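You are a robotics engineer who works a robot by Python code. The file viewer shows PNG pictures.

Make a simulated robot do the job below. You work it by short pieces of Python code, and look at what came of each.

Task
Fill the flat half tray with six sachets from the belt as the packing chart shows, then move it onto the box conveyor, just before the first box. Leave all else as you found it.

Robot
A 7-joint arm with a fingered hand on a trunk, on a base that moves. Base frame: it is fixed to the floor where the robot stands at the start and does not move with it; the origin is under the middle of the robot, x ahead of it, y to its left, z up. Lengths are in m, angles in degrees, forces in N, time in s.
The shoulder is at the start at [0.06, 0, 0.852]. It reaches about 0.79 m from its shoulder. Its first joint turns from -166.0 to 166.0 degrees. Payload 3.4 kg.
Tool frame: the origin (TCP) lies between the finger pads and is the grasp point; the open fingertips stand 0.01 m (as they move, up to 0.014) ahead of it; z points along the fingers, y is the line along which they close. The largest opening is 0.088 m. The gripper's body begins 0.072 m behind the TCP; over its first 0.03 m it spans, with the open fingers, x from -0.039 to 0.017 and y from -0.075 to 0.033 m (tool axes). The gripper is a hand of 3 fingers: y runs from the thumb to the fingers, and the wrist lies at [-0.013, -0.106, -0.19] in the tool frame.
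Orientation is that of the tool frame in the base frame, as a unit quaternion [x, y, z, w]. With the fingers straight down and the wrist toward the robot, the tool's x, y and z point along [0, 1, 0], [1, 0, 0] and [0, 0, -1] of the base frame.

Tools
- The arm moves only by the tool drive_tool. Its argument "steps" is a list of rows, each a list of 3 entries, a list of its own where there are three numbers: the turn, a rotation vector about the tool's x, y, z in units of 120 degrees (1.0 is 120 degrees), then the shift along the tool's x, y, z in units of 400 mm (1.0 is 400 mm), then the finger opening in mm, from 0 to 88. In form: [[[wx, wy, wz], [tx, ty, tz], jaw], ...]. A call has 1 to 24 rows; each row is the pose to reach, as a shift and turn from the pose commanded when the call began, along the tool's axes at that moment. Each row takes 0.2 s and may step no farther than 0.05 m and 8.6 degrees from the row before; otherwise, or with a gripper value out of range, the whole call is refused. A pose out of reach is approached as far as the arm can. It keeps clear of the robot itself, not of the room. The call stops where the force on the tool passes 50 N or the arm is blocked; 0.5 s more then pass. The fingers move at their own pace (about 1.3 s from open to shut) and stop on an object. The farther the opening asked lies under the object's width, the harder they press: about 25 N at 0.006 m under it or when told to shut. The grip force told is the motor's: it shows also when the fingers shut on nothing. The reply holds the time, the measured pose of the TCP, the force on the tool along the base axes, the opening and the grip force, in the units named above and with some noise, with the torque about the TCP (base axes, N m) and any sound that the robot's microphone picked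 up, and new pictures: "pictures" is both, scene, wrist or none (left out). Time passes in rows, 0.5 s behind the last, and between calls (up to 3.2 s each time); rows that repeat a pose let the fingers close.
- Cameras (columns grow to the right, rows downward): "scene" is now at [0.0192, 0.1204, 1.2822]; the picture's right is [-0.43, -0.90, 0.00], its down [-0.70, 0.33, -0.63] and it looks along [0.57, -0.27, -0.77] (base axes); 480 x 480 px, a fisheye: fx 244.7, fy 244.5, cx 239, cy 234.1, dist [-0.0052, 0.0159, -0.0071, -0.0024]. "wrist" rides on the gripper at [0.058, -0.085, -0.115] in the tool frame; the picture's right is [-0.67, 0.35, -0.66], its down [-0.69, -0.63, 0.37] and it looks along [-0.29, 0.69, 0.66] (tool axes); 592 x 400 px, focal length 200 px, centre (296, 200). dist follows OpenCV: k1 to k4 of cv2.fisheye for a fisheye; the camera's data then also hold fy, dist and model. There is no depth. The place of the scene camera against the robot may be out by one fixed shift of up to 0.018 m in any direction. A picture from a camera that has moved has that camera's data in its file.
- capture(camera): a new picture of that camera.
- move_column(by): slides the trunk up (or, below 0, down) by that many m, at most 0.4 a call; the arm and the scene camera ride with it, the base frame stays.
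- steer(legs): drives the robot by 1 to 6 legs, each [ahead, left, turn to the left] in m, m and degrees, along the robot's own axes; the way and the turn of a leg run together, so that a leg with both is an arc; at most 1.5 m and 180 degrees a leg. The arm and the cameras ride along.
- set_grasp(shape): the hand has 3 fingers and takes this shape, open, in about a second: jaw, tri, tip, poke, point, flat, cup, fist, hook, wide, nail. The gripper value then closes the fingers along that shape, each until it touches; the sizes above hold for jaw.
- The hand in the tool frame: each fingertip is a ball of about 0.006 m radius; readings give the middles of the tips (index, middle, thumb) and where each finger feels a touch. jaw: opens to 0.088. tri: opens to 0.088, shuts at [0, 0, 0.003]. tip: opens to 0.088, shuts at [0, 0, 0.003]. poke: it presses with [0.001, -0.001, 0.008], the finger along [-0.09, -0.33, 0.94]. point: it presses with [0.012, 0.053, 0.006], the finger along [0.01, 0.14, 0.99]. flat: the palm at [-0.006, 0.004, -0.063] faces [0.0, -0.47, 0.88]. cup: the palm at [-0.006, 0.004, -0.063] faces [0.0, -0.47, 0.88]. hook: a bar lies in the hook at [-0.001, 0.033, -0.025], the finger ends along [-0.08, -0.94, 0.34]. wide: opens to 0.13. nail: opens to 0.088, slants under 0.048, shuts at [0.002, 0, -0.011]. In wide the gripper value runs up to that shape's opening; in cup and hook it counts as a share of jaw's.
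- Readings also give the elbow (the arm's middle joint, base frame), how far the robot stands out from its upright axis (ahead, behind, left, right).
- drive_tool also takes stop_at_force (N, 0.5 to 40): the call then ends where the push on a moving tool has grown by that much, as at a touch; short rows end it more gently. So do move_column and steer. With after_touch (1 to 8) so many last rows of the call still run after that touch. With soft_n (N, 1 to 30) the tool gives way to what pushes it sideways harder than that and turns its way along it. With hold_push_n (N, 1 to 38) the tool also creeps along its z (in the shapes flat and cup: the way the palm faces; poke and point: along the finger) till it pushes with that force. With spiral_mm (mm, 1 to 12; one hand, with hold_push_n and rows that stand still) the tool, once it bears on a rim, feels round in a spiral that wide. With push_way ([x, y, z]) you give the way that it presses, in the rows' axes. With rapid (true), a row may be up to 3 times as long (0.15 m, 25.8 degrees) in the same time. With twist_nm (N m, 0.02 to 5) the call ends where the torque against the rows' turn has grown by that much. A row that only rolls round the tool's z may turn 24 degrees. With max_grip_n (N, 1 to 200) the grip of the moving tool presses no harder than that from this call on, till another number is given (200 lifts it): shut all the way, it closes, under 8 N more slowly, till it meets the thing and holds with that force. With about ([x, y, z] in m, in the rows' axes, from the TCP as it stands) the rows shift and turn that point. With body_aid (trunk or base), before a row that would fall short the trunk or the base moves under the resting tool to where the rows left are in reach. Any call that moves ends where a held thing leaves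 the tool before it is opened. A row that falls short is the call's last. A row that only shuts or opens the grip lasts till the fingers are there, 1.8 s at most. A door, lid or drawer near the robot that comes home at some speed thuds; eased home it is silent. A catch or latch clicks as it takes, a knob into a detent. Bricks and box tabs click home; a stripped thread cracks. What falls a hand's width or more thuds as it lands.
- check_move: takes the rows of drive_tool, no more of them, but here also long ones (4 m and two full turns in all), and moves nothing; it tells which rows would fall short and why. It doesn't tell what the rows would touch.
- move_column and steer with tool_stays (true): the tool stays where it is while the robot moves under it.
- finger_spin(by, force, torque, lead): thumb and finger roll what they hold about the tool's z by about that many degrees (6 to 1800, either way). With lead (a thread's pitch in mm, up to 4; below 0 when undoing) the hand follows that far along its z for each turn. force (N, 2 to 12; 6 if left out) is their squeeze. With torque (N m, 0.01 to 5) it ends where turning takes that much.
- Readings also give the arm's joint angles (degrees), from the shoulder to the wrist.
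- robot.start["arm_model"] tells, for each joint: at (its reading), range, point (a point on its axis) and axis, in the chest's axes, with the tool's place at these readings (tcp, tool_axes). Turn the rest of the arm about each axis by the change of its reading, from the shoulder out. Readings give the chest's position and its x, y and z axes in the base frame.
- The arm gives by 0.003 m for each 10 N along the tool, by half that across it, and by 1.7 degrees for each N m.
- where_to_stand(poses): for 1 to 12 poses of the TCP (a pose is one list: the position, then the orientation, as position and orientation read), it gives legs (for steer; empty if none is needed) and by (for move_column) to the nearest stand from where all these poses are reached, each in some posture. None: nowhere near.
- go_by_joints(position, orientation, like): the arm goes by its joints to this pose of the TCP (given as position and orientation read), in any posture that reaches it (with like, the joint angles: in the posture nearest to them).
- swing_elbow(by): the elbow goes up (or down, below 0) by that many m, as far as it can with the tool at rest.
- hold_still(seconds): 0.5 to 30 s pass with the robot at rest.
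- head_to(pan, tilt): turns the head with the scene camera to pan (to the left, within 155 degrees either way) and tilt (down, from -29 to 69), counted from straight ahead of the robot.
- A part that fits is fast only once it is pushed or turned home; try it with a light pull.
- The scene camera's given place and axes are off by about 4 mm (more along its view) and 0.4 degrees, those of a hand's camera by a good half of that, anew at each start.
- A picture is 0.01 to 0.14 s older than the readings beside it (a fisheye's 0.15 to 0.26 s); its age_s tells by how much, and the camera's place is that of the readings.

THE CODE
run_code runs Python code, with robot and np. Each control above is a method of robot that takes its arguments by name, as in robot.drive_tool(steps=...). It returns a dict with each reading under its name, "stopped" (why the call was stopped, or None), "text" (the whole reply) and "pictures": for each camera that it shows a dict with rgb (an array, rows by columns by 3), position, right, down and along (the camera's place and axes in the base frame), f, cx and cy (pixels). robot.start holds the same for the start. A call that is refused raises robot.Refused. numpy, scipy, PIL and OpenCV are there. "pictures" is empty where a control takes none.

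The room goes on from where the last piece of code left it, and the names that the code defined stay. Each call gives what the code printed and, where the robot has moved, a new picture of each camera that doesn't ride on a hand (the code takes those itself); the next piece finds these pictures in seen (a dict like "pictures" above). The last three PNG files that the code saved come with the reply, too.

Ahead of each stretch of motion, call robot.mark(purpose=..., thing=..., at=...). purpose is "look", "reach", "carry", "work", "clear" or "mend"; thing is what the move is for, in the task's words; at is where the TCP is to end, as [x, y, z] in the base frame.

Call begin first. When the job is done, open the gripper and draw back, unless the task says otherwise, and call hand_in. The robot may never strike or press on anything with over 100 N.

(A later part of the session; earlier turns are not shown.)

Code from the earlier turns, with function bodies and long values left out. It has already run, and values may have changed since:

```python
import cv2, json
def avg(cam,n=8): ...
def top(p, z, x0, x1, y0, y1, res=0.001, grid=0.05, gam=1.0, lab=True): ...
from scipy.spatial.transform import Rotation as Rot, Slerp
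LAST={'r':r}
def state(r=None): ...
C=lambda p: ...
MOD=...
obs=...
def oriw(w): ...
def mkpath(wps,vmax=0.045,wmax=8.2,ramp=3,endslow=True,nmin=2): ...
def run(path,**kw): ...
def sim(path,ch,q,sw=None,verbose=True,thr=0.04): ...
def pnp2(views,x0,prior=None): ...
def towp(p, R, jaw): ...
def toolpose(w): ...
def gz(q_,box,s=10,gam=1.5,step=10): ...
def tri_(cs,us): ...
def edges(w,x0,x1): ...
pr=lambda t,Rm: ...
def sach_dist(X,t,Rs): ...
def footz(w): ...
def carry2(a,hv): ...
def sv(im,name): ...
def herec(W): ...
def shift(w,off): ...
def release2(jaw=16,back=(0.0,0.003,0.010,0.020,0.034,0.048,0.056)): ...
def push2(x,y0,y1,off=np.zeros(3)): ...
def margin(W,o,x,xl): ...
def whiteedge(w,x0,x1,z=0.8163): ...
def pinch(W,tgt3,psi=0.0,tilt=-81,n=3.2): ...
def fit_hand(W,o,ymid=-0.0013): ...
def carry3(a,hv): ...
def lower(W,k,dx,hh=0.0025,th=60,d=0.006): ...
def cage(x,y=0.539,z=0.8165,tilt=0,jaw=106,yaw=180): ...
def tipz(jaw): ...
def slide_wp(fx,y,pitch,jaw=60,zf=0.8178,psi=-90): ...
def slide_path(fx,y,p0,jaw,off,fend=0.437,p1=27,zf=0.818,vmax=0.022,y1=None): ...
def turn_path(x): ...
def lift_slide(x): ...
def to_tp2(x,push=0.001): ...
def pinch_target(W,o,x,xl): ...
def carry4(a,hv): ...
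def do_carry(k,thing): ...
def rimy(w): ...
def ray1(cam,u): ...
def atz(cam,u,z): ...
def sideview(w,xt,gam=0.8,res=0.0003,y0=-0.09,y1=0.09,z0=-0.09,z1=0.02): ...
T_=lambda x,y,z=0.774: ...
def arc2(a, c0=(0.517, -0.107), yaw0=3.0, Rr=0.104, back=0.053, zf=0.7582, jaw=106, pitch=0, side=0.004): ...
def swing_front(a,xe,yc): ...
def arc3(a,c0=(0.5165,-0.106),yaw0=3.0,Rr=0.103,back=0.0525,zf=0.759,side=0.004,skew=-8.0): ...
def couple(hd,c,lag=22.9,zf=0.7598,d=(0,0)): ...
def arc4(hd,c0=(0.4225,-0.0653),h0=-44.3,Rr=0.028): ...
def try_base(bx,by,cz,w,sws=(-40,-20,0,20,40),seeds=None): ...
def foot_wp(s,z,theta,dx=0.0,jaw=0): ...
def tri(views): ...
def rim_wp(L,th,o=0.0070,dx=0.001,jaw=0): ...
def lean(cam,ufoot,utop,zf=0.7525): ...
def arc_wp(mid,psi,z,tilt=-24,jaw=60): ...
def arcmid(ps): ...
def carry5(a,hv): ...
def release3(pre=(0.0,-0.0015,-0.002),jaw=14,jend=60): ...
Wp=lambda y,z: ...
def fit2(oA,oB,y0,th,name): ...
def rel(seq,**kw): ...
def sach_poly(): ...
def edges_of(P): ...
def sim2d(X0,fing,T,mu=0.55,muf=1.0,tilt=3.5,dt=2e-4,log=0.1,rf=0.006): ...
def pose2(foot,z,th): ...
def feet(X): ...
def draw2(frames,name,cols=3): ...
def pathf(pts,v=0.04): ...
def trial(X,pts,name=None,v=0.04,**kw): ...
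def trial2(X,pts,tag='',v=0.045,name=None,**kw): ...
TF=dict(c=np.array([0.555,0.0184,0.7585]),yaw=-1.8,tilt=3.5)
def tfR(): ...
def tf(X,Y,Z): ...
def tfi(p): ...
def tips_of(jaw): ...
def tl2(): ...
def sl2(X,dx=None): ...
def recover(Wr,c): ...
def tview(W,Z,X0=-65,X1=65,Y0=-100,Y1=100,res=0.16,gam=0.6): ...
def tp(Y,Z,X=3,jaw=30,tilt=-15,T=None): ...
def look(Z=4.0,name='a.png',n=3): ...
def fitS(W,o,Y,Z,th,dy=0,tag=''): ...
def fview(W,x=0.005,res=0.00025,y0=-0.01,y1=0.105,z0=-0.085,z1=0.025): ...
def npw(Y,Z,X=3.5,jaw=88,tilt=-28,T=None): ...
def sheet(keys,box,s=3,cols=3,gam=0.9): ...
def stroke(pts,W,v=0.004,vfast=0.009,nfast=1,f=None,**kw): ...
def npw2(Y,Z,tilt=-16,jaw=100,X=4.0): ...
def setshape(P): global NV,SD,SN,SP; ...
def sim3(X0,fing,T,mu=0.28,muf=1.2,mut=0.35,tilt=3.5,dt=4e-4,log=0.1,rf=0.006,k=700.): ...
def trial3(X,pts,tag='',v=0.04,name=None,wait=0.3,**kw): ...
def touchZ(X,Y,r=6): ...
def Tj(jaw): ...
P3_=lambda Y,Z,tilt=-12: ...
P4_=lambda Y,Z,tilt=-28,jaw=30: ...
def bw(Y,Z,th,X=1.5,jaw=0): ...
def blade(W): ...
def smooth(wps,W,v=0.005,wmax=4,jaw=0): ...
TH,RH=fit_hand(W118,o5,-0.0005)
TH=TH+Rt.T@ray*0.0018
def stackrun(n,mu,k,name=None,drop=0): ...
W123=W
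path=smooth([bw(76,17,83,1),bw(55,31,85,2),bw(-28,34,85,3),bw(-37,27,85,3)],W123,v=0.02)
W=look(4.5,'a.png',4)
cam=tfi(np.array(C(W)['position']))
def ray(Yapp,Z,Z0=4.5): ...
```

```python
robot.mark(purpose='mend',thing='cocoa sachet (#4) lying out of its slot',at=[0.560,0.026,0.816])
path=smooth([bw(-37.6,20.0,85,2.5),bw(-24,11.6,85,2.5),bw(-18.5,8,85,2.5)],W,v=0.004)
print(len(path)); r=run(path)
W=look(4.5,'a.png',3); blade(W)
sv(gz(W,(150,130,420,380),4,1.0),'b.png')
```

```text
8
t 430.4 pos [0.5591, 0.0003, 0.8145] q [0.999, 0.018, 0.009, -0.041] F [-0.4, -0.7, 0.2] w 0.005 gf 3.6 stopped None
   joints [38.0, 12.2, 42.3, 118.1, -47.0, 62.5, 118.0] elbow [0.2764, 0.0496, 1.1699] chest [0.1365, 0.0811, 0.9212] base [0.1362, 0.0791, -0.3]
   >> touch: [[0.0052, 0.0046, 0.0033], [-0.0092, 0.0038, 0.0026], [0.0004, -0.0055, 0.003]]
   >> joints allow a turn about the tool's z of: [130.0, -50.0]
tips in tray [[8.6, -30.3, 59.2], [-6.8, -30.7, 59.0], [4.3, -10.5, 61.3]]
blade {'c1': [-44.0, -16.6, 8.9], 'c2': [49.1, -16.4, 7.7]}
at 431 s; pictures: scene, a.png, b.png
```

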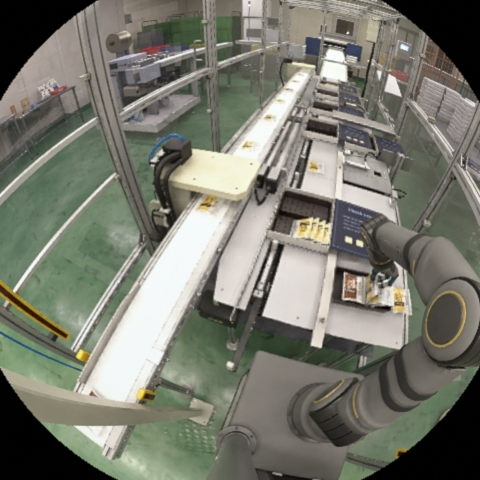

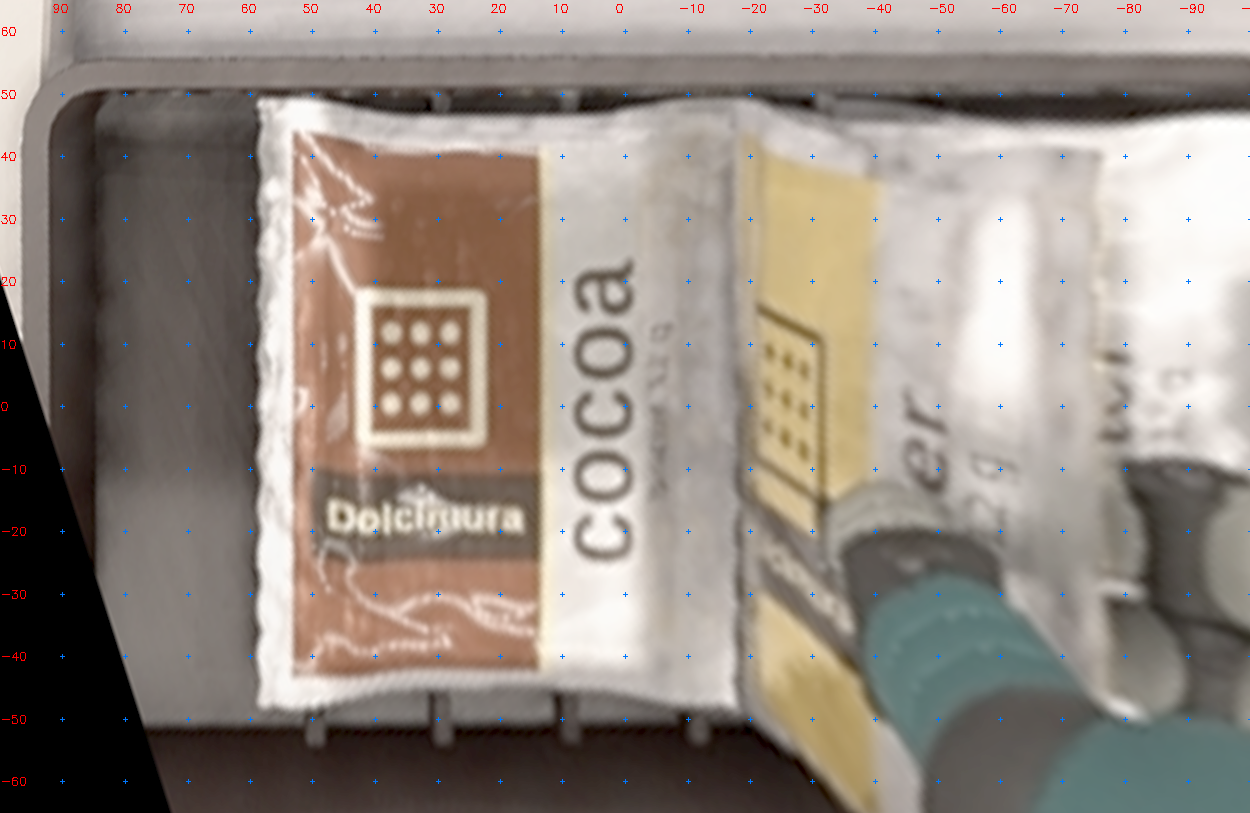

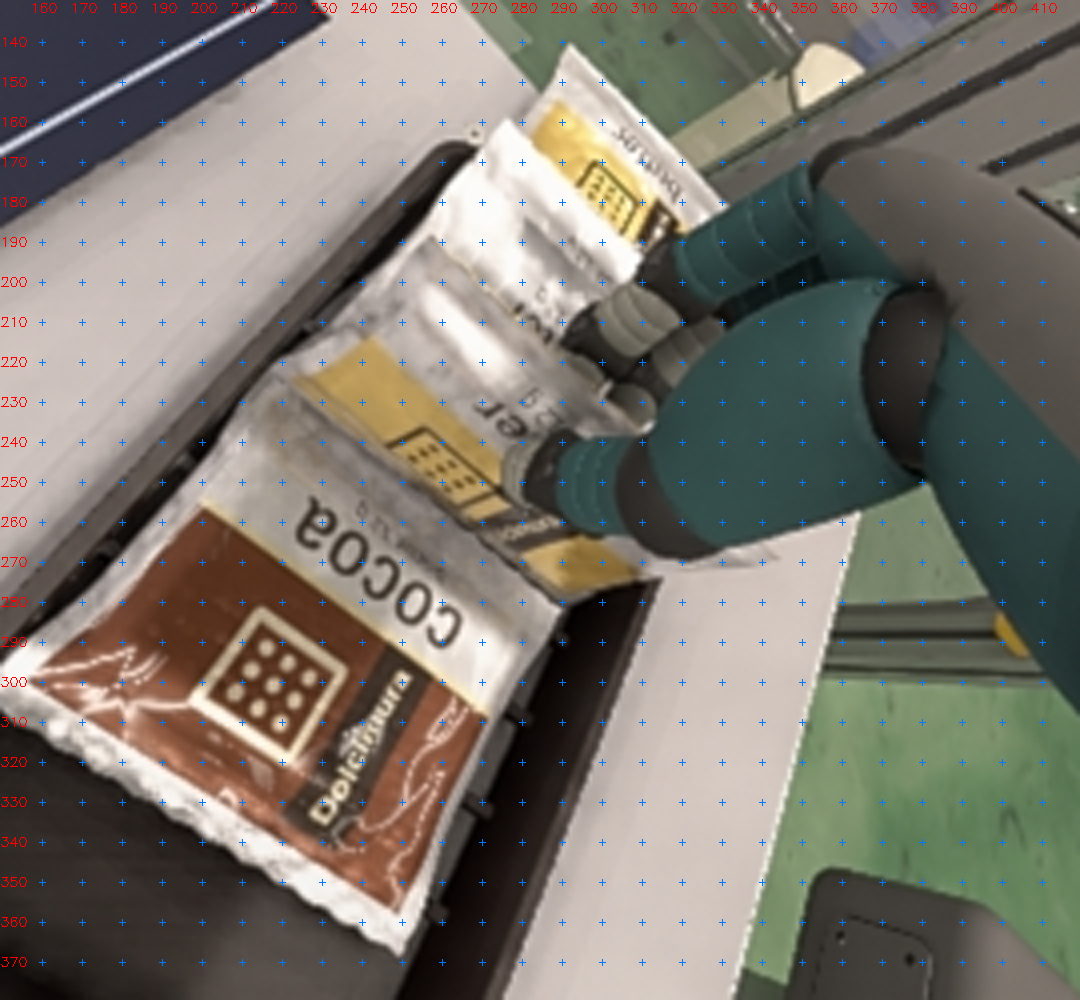

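```python
W125=W
sv(gz(W,(205,170,355,300),8,1.2),'a.png')
print(obs if 'obs' in globals() else None); print(MOD)
print(TH,RH)
```

```text
{'l1': (299.6, 183.2), 'l2': (300.2, 201.6), 'l3': (288.0, 222.2), 'l4': (286.2, 202.6), 'b4': (275.6, 201.0), 'b3': (264.8, 217.4), 'b1': (286.6, 234.0), 'b2': (277.6, 250.6), 'y1': (244.4, 242.8), 'y2': (263.6, 274.8), 'y3': (303.0, 153.0), 'c1': (235.8, 243.6)}
{'l1': array([0.0178, 0.0218, 0.0055]), 'l2': array([0.018 , 0.0039, 0.0055]), 'l3': array([-0.0037,  0.0035,  0.0055]), 'l4': array([-0.0037,  0.0218,  0.0055]), 'b1': array([-0.0087, -0.0052,  0.0055]), 'b2': array([-0.0214, -0.0057,  0.0055]), 'b3': array([-0.023 ,  0.0287,  0.001 ]), 'b4': array([-0.0113,  0.0287,  0.004 ]), 'y1': array([-0.0425,  0.0309,  0.0005]), 'y2': array([-0.0391, -0.007 ,  0.004 ]), 'y3': array([0.0424, 0.0316, 0.0005]), 'y4': array([ 0.039 , -0.0066,  0.004 ]), 'c1': array([-0.0468,  0.0358,  0.    ]), 'c2': array([0.0463, 0.0369, 0.    ]), 'c3': array([ 0.047 , -0.0349,  0.    ]), 'c4': array([-0.0469, -0.0359,  0.    ])}
[-0.0013 -0.0012  0.0189] [[ 0.9997 -0.0221 -0.0059]
 [-0.006  -0.0051 -1.    ]
 [ 0.0221  0.9997 -0.0052]]
at 431 s; pictures: a.png
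```

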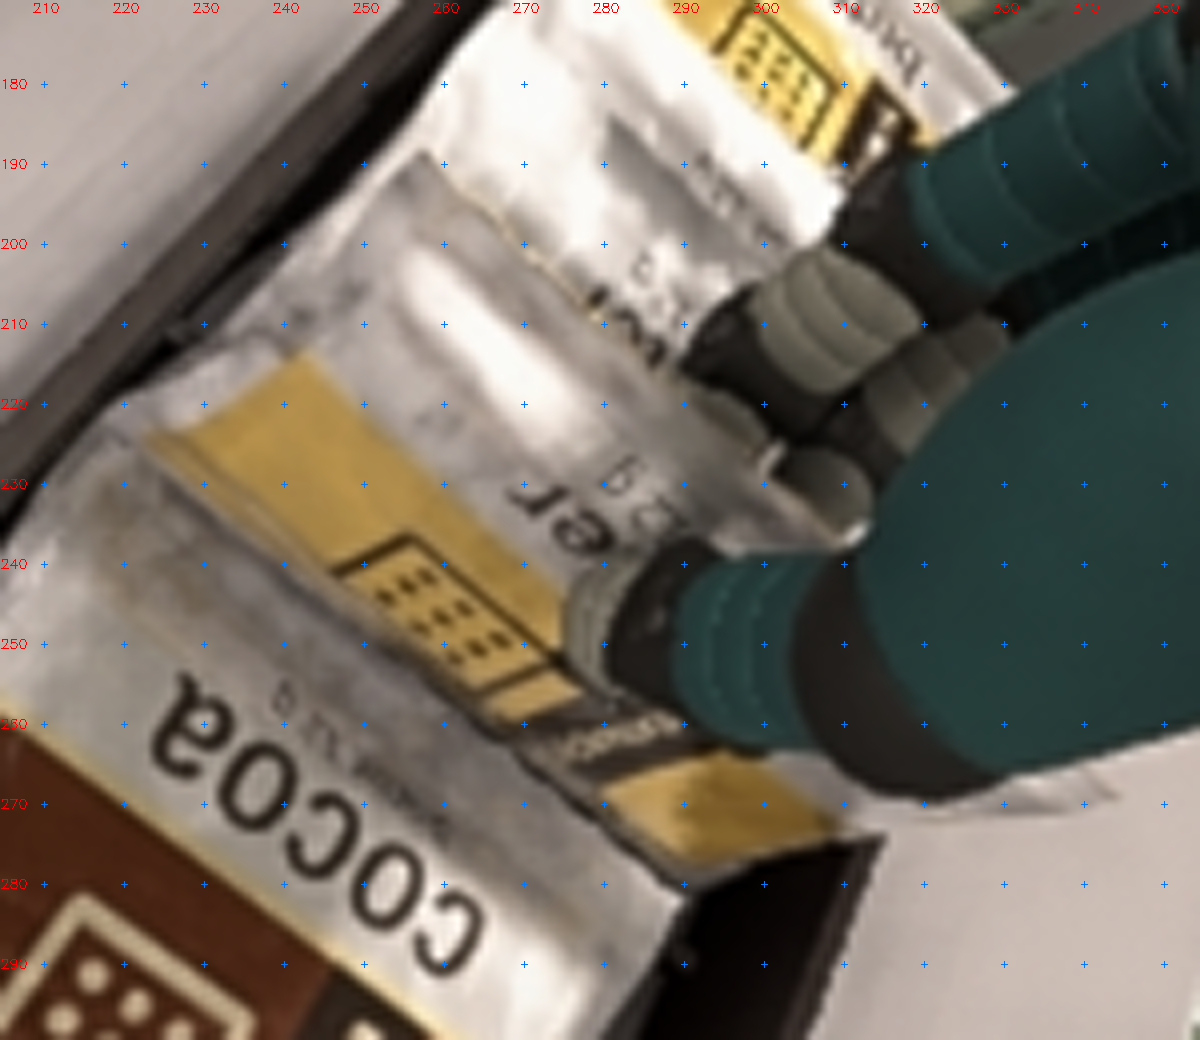

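```python
path=smooth([bw(-12,7.8,85,2.5),bw(8.0,7.3,85,2.5)],W,v=0.0045)
print(len(path)); r=run(path)
W=look(4.5,'a.png',3); blade(W); W126=W
sv(gz(W,(150,130,420,380),4,1.0),'b.png')
```

```text
7
t 436.0 pos [0.5585, 0.0237, 0.8152] q [0.999, 0.018, 0.009, -0.041] F [-0.2, 0.4, 0.6] w 0.0064 gf 3.1 stopped None
   joints [35.0, 12.5, 43.4, 118.2, -46.3, 64.5, 121.3] elbow [0.276, 0.0531, 1.1721] chest [0.1365, 0.0811, 0.9212] base [0.1362, 0.0791, -0.3]
   >> touch: [[0.0046, 0.0032, 0.004], [-0.0099, 0.0033, 0.0039], [0.0017, -0.0063, 0.0035]]
   >> joints allow a turn about the tool's z of: [130.0, -50.0]
tips in tray [[8.3, -6.2, 58.4], [-7.1, -6.6, 58.2], [3.5, 12.5, 60.1]]
blade {'c1': [-44.3, 7.6, 8.0], 'c2': [48.9, 7.7, 6.9]}
at 436 s; pictures: scene, a.png, b.png
```

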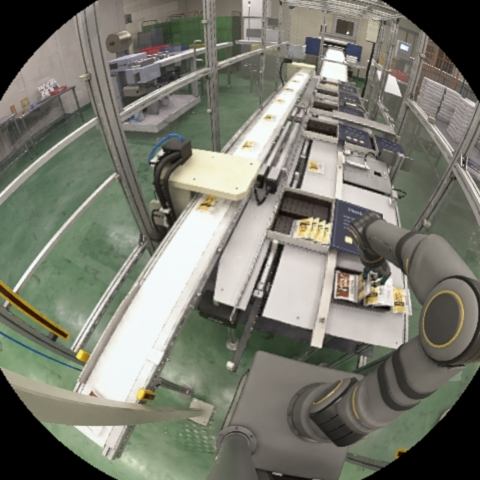

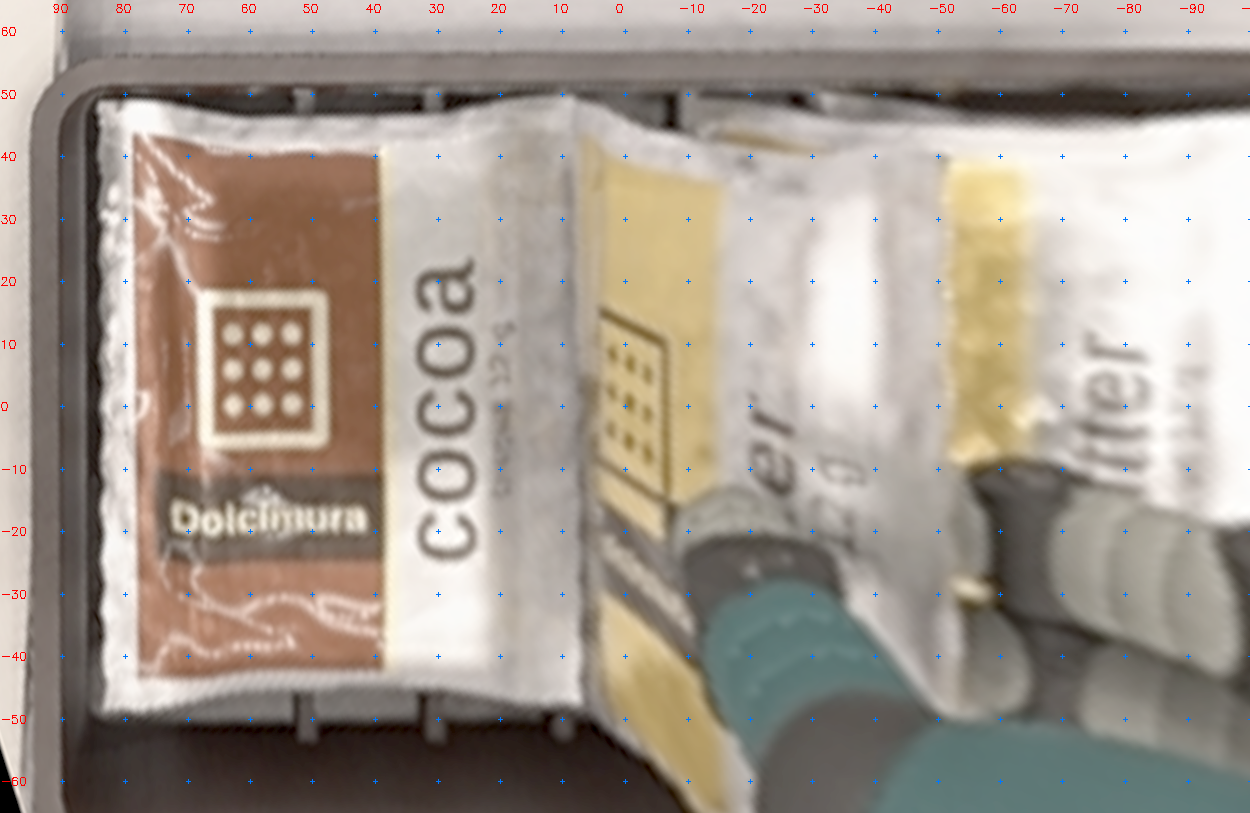

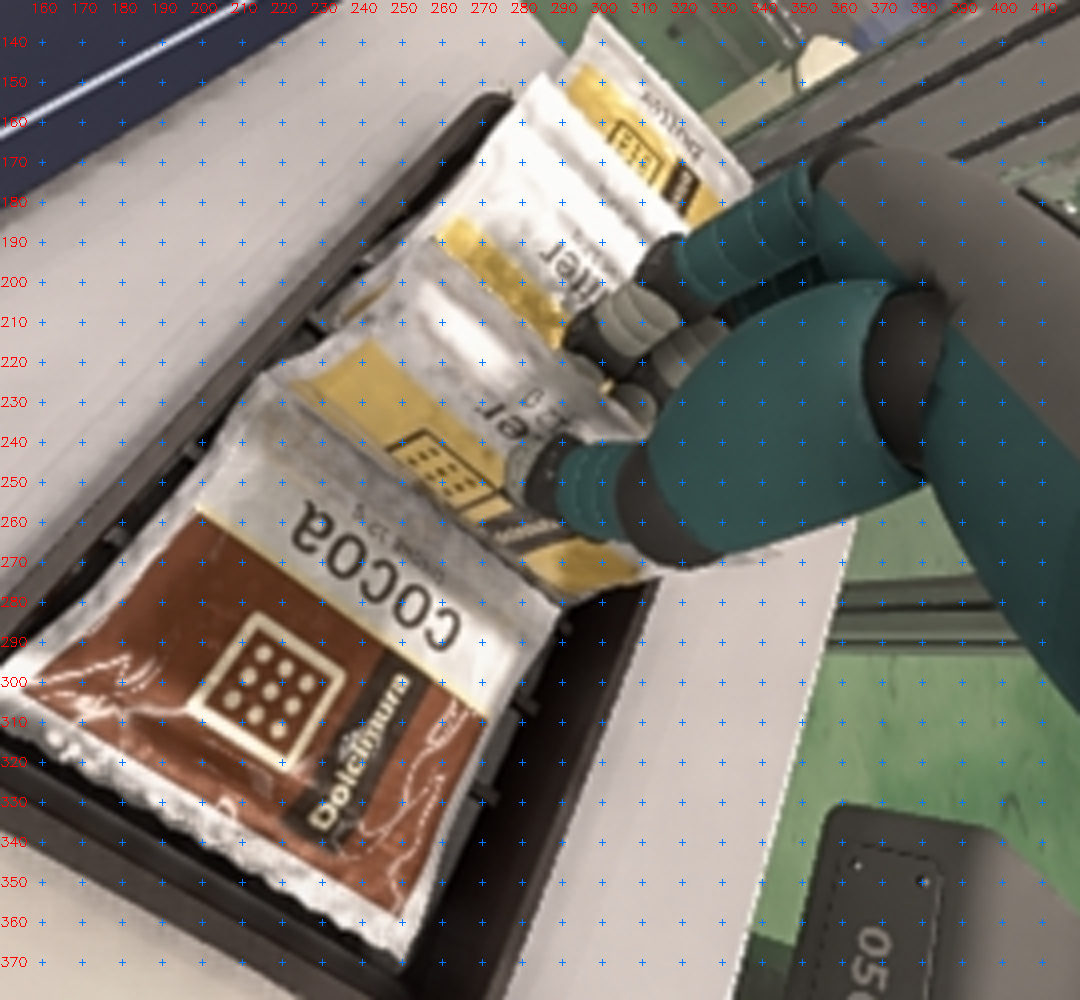

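```python
p,R,ch,q=state(); h=np.array(towp(p,R,0),float); print(h.round(4))
hh,off=herec(W); print(off)
for x in (0.42,0.46):
    pre=smooth([bw(10,7.5,85,2.5)],W,v=0.004)
    a=pre[-1]
    wps=[a,a+[0,-0.003,0.018,0,0,0,0],[a[0]-0.002,a[1]+0.012,0.868,a[3],-14,0,a[6]],[0.545,0.115,0.885,-90,-38,0,0],[0.51,0.27,0.888,-90,-68,0,0],[x+0.004,0.425,0.866,-90,-81,0,0],[x,0.446,0.836,-90,-81,0,0]]
    path=np.vstack([pre,mkpath(wps)])
    sim(path,ch,q)
```

```text
[  0.5585   0.0237   0.8152 -76.587   -4.8113   0.     -11.3485]
[0.0008 0.0001 0.0008]
 rows 17 bad 0 qend [ 14.   8.  58. 134.  69.  26.  72.] qmin [ 14. -10.  40. 112. -46.  26.  72.] qmax [ 40.  12.  58. 135.  70.  68. 122.] maxstep [ 4.  9.  5.  4. 12. 10.  9.] elbow [0.26 0.1  1.18]
  near: {'belt': (0.009, 'tip'), 'tray': (0.014, 'tip'), 'stack': (0.021, 'pip')}
 rows 17 bad 0 qend [ 13.  16.  54. 127.  56.  26.  79.] qmin [ 13.  -5.  40. 112. -46.  26.  78.] qmax [ 40.  16.  55. 128.  58.  68. 122.] maxstep [ 5.  7.  4.  3. 12.  9.  9.] elbow [0.29 0.09 1.17]
  near: {'belt': (0.009, 'tip'), 'tray': (0.014, 'tip'), 'stack': (0.021, 'pip')}
at 436 s; pictures: none, as the robot has not moved
```

```python
x=0.44
robot.mark(purpose='mend',thing='butter sachet (#5), set on the belt edge until #4 is reseated',at=[x,0.450,0.8176])
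pre=smooth([bw(10,7.5,85,2.5)],W,v=0.004); a=pre[-1]
wps=[a,a+[0,-0.003,0.018,0,0,0,0],[a[0]-0.002,a[1]+0.012,0.868,a[3],-14,0,a[6]],[0.545,0.115,0.885,-90,-38,0,0],[0.51,0.27,0.888,-90,-68,0,0],[x+0.004,0.425,0.866,-90,-81,0,0],[x,0.446,0.834,-90,-81,0,0]]
path=np.vstack([pre,mkpath(wps,vmax=0.04,wmax=7)]); print(len(path))
r=run(path); W=avg('wrist',4); W127=W
sv(gz(W,(200,175,350,300),8),'a.png'); sv(W['rgb'],'b.png')
```

```text
19
t 441.0 pos [0.4405, 0.4453, 0.8315] q [0.759, 0.003, 0.003, -0.651] F [-0.2, -0.9, 0.0] w 0.006 gf 2.9 stopped None
   joints [18.1, 14.9, 61.1, 130.6, 59.8, 23.1, 76.1] elbow [0.2828, 0.0845, 1.172] chest [0.1364, 0.0816, 0.9215] base [0.1362, 0.0791, -0.3]
   >> touch: [[0.0053, 0.0038, 0.0034], [-0.0102, 0.0042, 0.0028], [0.0005, -0.006, 0.0027]]
   >> joints allow a turn about the tool's z of: [170.0, -10.0]
at 441 s; pictures: scene, a.png, b.png
```

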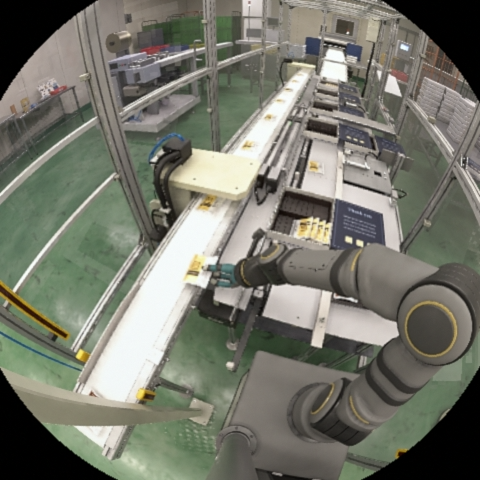

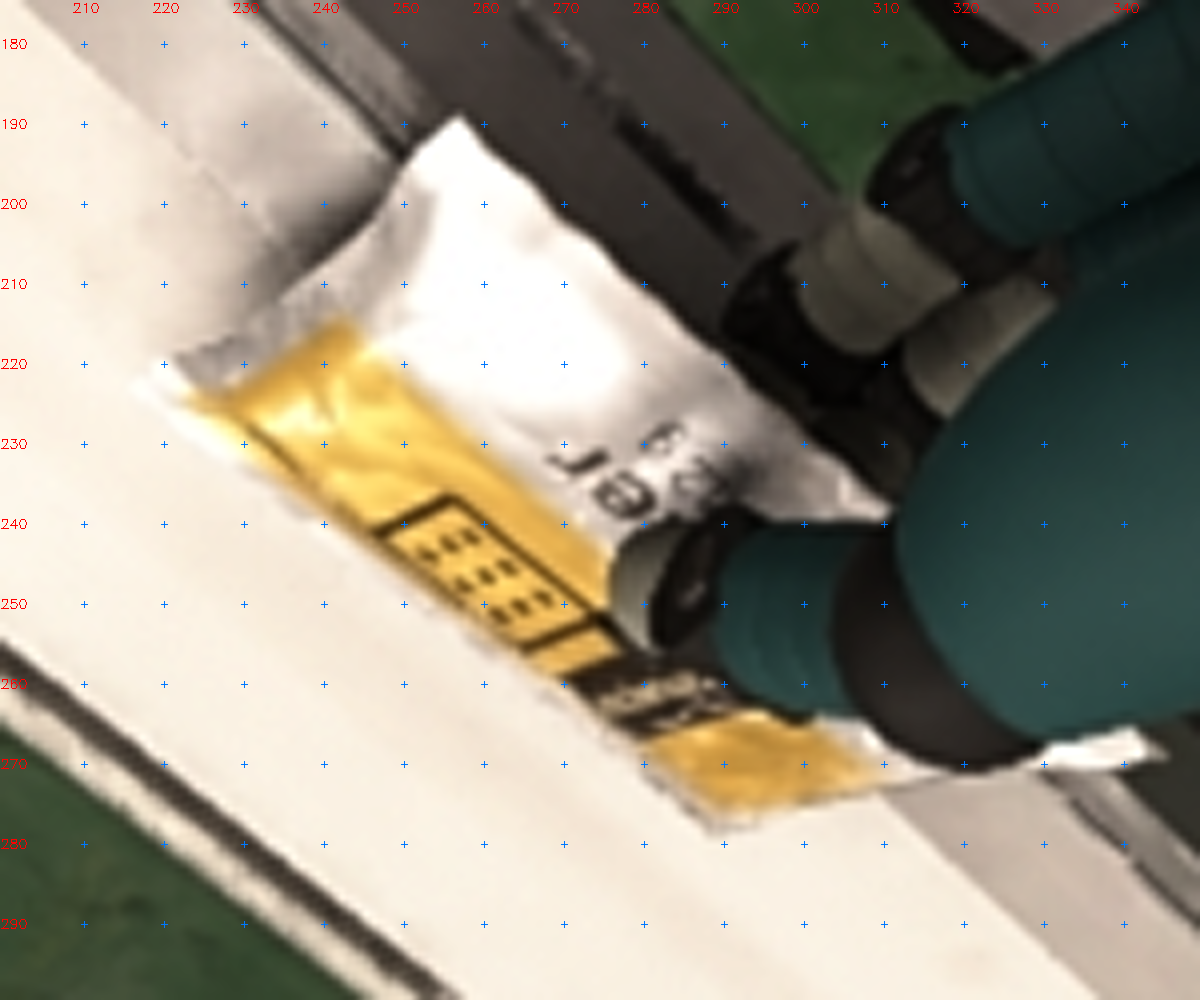

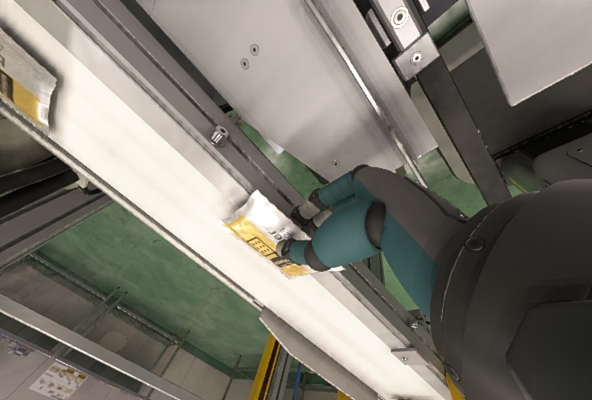

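```python
o={'l2':(255.2,236.3),'l3':(274.8,251.8),'l1':(246.0,241.3),'l4':(264.8,255.8),'y4':(242.6,214.0),'y3':(222.0,223.8),'y1':(289.6,275.6),'y2':(309.8,271.4),'c3':(257.0,188.8),'c4':(345.0,269.2)}
TH0,RH0=TH.copy(),RH.copy()
TH,RH=fit_hand(W,o,-0.0013)
pt,Rt=toolpose(W); print(pt, (pt+Rt@TH).round(4), Rot.from_matrix(Rt@RH).as_euler('xyz',degrees=True).round(1))
print(edges(W,0.51,0.525),edges(W,0.53,0.545),edges(W,0.36,0.375))
sv(top(C(W),0.810,0.34,0.58,0.42,0.52,0.0003,1),'a.png')
```

```text
res [ 0.4  0.   0.2  0.2 -0.6  0.1 -1.3 -0.1  0.1  0.4  0.  -1.2 -0.4 -0.1  2.2  1.  -0.6  0.1  0.3 -0.1  1. ]
centre in tool [-0.001  -0.0005  0.0192] rot vs nominal (sachet xyz) [-0.7 -1.8  0.7] pinch in sachet [ 0.0008 -0.0163  0.0021]
[0.4404 0.4455 0.8326] [0.4394 0.4645 0.8301] [-9.6 -2.1  1. ]
[np.float64(0.4872), np.float64(0.4639), np.float64(0.4586)] [np.float64(0.4869), np.float64(0.4638), np.float64(0.4585)] [np.float64(0.4881), np.float64(0.4651), np.float64(0.4597)]
at 441 s; pictures: a.png
```

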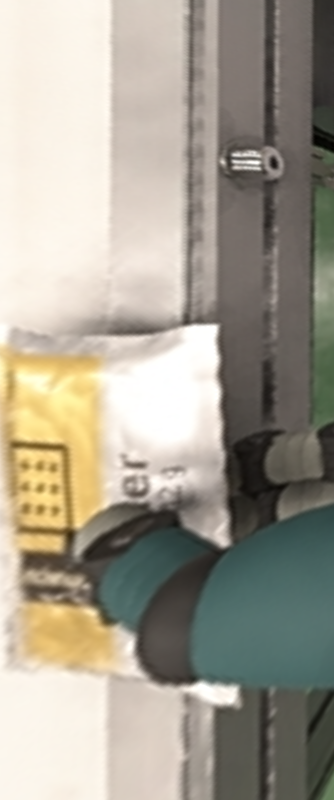

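```python
h,off=herec(W)
tgt=shift([0.440,0.4518,0.8180,-90,-81,0,0],off)
r=run(mkpath([h,h+[0,0.004,-0.004,0,0,0,0],tgt],vmax=0.007,ramp=2))
W=avg('wrist',3); pt,Rt=toolpose(W); print(pt,(pt+Rt@TH).round(4),edges(W,0.51,0.525))
sv(gz(W,(200,175,350,300),8),'a.png')
```

```text
t 442.1 pos [0.4397, 0.4519, 0.8177] q [0.76, 0.0, -0.001, -0.649] F [0.5, -2.3, 3.9] w 0.0061 gf 3.5 stopped None
   joints [14.8, 19.7, 59.4, 130.0, 58.4, 19.1, 75.9] elbow [0.3054, 0.0837, 1.1622] chest [0.1364, 0.0812, 0.9216] base [0.1363, 0.0791, -0.3]
   >> touch: [[0.0039, 0.0047, 0.0045], [-0.0093, 0.006, 0.006], [0.0004, -0.0072, 0.0035]]
   >> joints allow a turn about the tool's z of: [170.0, -360.0]
[0.4403 0.4513 0.8189] [0.4393 0.4704 0.8163] [np.float64(0.4869), np.float64(0.4635), np.float64(0.4582)]
at 442 s; pictures: scene, a.png
```

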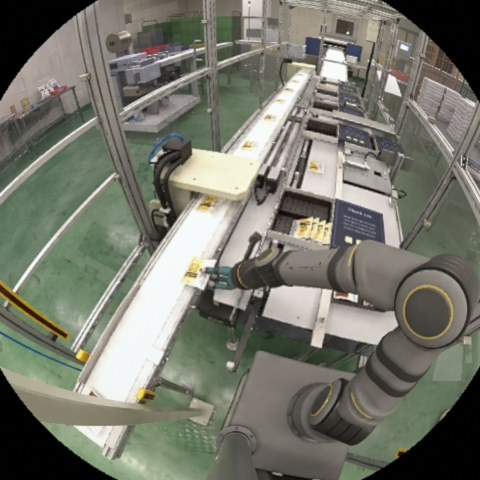

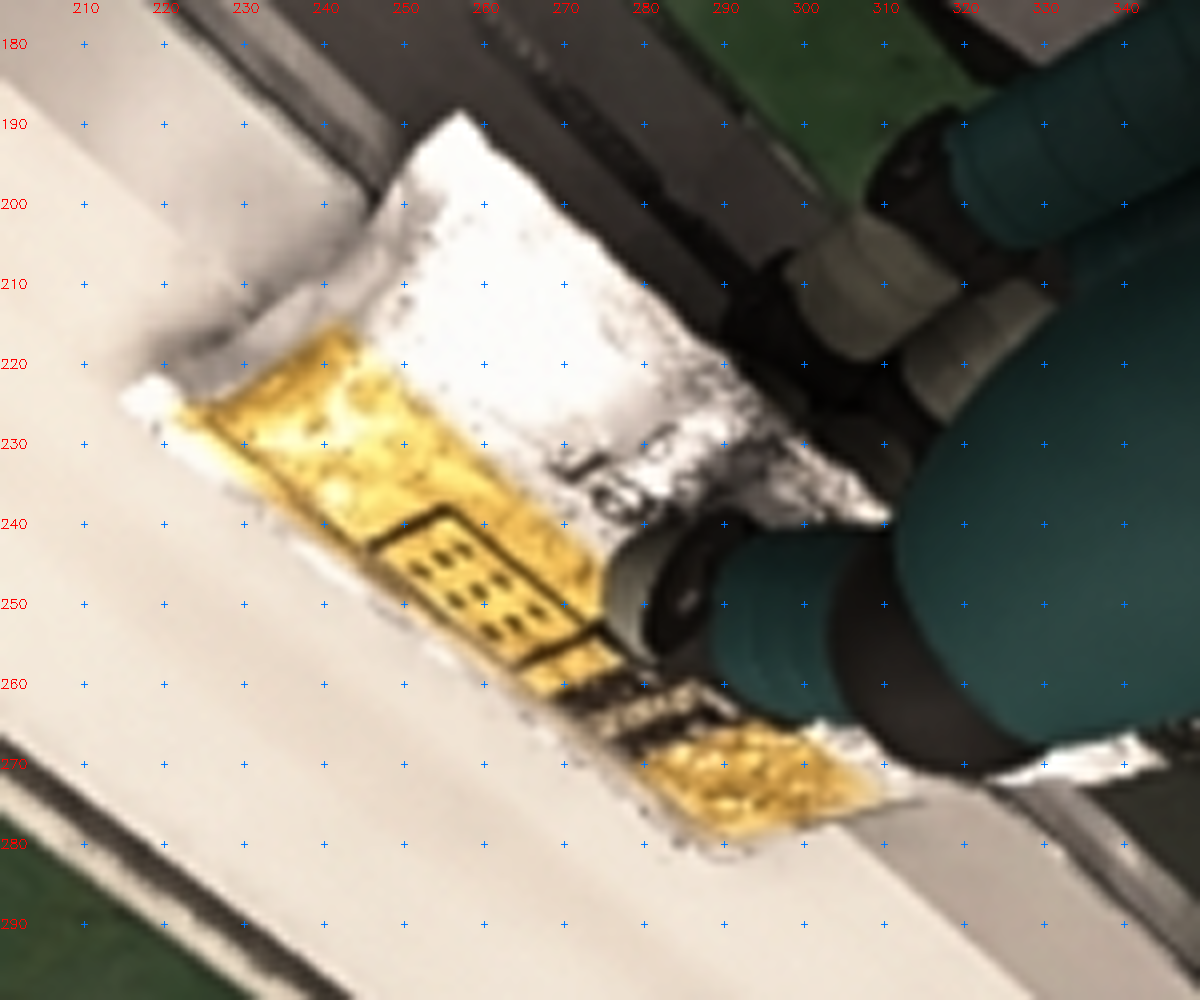

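```python
robot.mark(purpose='clear',thing='butter sachet (#5) on the belt edge',at=[0.440,0.449,0.819])
h,off=herec(W); p,R,ch,q=state(); b=np.array([*p,-90,-81,0,0.])
path=[b+[0,0,0.0012,0,0,11,0],b+[0,-0.001,0.002,0,0,15,0],b+[0,-0.002,0.002,0,0,19,0],b+[0,-0.0028,0.002,0,0,24,0],b+[0,-0.003,0.001,0,0,30,0]]
r=run(path); print(r['fingertips'])
W=avg('wrist',4); W128=W
sv(gz(W,(190,170,350,300),8),'a.png')
```

```text
t 443.9 pos [0.439, 0.4482, 0.8183] q [0.762, 0.001, -0.001, -0.648] F [-0.1, 0.1, -0.2] w 0.0297 gf 0.1 stopped None
   joints [15.8, 19.3, 59.8, 130.5, 58.8, 19.5, 75.1] elbow [0.303, 0.0801, 1.1613] chest [0.1365, 0.0816, 0.9215] base [0.1362, 0.0791, -0.3]
   >> joints allow a turn about the tool's z of: [170.0, -360.0]
[[0.0044, 0.0207, 0.0023], [-0.0099, 0.0213, 0.0027], [0.0, -0.021, 0.002]]
at 444 s; pictures: scene, a.png
```

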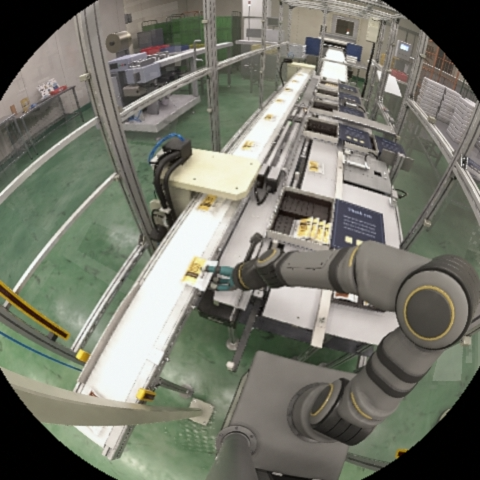

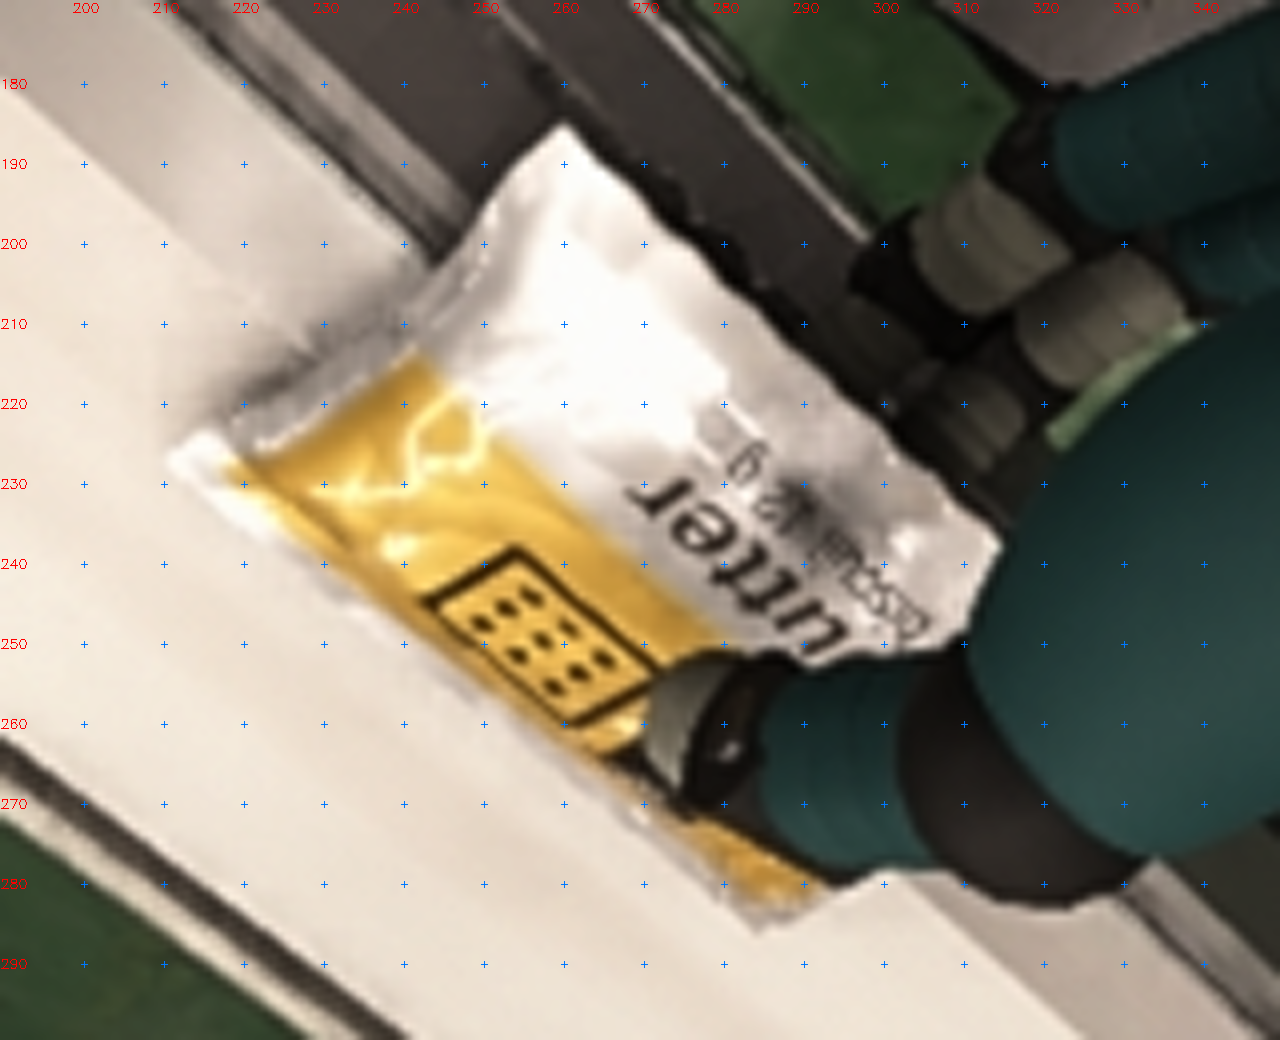

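```python
o={'l2':(254.0,238.0),'l1':(242.3,245.0),'l4':(261.6,260.4),'y4':(241.8,213.2),'y3':(216.8,228.6),'y1':(286.4,283.2),'c3':(260.0,184.8),'c2':(210.0,227.0),'c1':(284.6,286.4)}
t,Rs=pnp2([(C(W),o,1)],np.array([0.44,0.47,0.816,0,0,0.])); print(t.round(4),Rot.from_matrix(Rs).as_euler('xyz',degrees=True).round(1),edges(W,0.51,0.525))
print(pinch_target(W,o,0.44,0.51))
```

```text
res [ 0.3 -0.1 -0.3  0.9 -1.1  0.4  0.8  0.6 -0.2 -0.7 -0.7 -0.2 -0.3 -0.6  0.4  0.1  0.9 -0.2]
[0.4384 0.4669 0.8175] [ 1.  -1.   0.4] [np.float64(0.4858), np.float64(0.4624), np.float64(0.4572)]
res [ 0.3 -0.1 -0.3  0.9 -1.1  0.4  0.8  0.6 -0.2 -0.7 -0.7 -0.2 -0.3 -0.6  0.4  0.1  0.9 -0.2]
[0.4384 0.4669 0.8175] [ 1.  -1.   0.4] [np.float64(0.4858), np.float64(0.4624), np.float64(0.4572)] dz 0.0008 dy -0.0029
([np.float64(0.43922627312504503), np.float64(0.4471418354969872), np.float64(0.8183558317878663)], np.float64(0.4170477444808317))
at 444 s; pictures: none, as the robot has not moved
```

```python
Wa=avg('wrist',6)
r=robot.hold_still(seconds=6); LAST['r']=r
Wb=avg('wrist',6)
def sh(A,B,box):
    a=A['rgb'][box[1]:box[3],box[0]:box[2]].astype(np.float32).mean(2); b=B['rgb'][box[1]:box[3],box[0]:box[2]].astype(np.float32).mean(2)
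    M=np.eye(2,3,dtype=np.float32); cc,M=cv2.findTransformECC(a,b,M,cv2.MOTION_TRANSLATION,(3,100,1e-6),None,3); return M[:,2].round(3),round(cc,3)
for nm,box in (('logo',(240,234,268,262)),('corner',(245,178,285,205)),('bolt',(200,115,240,150)),('bracket',(385,0,440,80))):
    print(nm,sh(W128,Wa,box),sh(Wa,Wb,box))
```

```text
logo (array([ 0.003, -0.005], dtype=float32), 1.0) (array([-0.092,  0.109], dtype=float32), 0.982)
corner (array([-0.008, -0.013], dtype=float32), 1.0) (array([-0.136,  0.047], dtype=float32), 0.997)
bolt (array([-0.002,  0.002], dtype=float32), 1.0) (array([-0.107,  0.04 ], dtype=float32), 0.981)
bracket (array([0., 0.], dtype=float32), 1.0) (array([-0.074, -0.061], dtype=float32), 0.999)
at 450 s; pictures: scene
```

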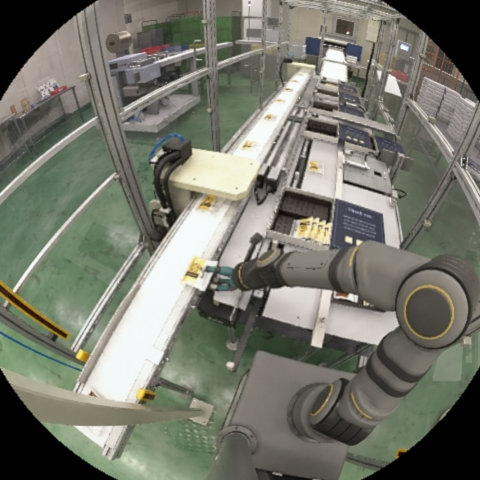

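```python
P5_=lambda Y,Z,tilt=-8,jaw=44,X=2.0: npw(Y,Z,X,jaw,tilt,Tj(jaw))
def tips2(w):
    R_=oriw(w); return [tfi(w[:3]+R_@t).round(1).tolist() for t in Tj(w[5])]
for a in [(4.5,12.7,-7.5),(14,12.7,-4.5),(16.5,14,-9),(21,20,-19),(28,27.8,-28)]:
    w=P5_(*a); print(a,w.round(3),tips2(w))
p,R,ch,q=state(); h=np.array([*p,-90,-81,30,0.]); hv=P5_(4.5,34,-7.5)
wps=[h,h+[0,-0.015,0.0,0,0,4,0],[0.44,0.410,0.823,-90,-81,36,0],[0.452,0.375,0.858,-90,-76,40,0],[0.51,0.25,0.880,-90,-58,44,0],[0.548,0.105,0.862,hv[3]*0.5-45,-26,44,0.5*hv[6]],hv+[0,0.004,0.018,0,0,0,0],hv]
path=mkpath(wps,vmax=0.04,wmax=7); sim(path,ch,q); print(path[:6].round(3))
```

```text
(4.5, 12.7, -7.5) [  0.557   0.054   0.771 -93.91   -7.517  44.      6.151] [[9.0, 4.5, 12.7], [-5.0, 4.5, 12.7], [3.8, 60.8, 20.6]]
(14, 12.7, -4.5) [  0.556   0.064   0.77  -96.396  -4.527  44.      8.625] [[9.0, 14.0, 12.7], [-5.0, 14.0, 12.7], [3.8, 70.7, 17.7]]
(16.5, 14, -9) [  0.556   0.066   0.773 -93.284  -9.014  44.      5.531] [[9.0, 16.5, 14.0], [-5.0, 16.5, 14.0], [3.8, 72.6, 23.4]]
(21, 20, -19) [  0.556   0.068   0.784 -91.615 -19.007  44.      3.906] [[9.0, 21.0, 20.0], [-5.0, 21.0, 20.0], [3.8, 74.6, 39.0]]
(28, 27.8, -28) [  0.556   0.073   0.796 -91.113 -28.005  44.      3.444] [[9.0, 28.0, 27.8], [-5.0, 28.0, 27.8], [3.8, 78.0, 55.0]]
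 rows 16 bad 0 qend [ 33.  17.  46. 118. -46.  66. 125.] qmin [ 16. -10.  46. 112. -46.  19.  66.] qmax [ 46.  19.  64. 136.  66.  69. 125.] maxstep [ 7. 15.  4.  4. 10. 15.  8.] elbow [0.29 0.05 1.16]
  near: {'belt': (0.014, 'tip'), 'table': (0.022, 'pip'), 'rail': (0.031, 'thumb'), 'sideguide': (0.016, 'pip'), 'tray': (-0.006, 'tip'), 'stack': (0.027, 'pip')}
[[  0.439   0.435   0.818 -90.    -81.     33.676   0.   ]
 [  0.44    0.41    0.823 -90.    -80.996  36.024   0.   ]
 [  0.448   0.384   0.851 -90.    -77.619  39.215   0.   ]
 [  0.462   0.352   0.866 -90.    -72.757  41.253   0.   ]
 [  0.479   0.317   0.873 -90.    -68.138  42.671   0.   ]
 [  0.497   0.283   0.878 -90.    -63.222  43.64    0.   ]]
at 450 s; pictures: none, as the robot has not moved
```

```python
robot.mark(purpose='mend',thing='cocoa sachet (#4) lying flat in the tray',at=[0.556,0.073,0.796])
r=run(path); W=look(4.5,'a.png',4); W129=W
sv(gz(W,(130,130,420,380),4,1.0),'b.png'); print(r['fingertips'])
```

```text
t 453.7 pos [0.554, 0.054, 0.7903] q [0.998, 0.017, -0.006, -0.066] F [-0.7, 0.1, -0.3] w 0.0427 gf 0.1 stopped None
   joints [40.2, 19.7, 54.2, 118.1, -49.4, 67.5, 127.8] elbow [0.2943, 0.0327, 1.159] chest [0.1366, 0.0813, 0.9217] base [0.1362, 0.0791, -0.3]
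   >> joints allow a turn about the tool's z of: [130.0, -50.0]
tips in tray [[5.0, 4.3, 33.5], [-9.8, 5.0, 33.8], [0.1, 60.0, 42.1]]
[[0.0049, 0.0278, 0.0027], [-0.0099, 0.0271, 0.0026], [-0.0002, -0.0285, 0.0017]]
at 454 s; pictures: scene, a.png, b.png
```

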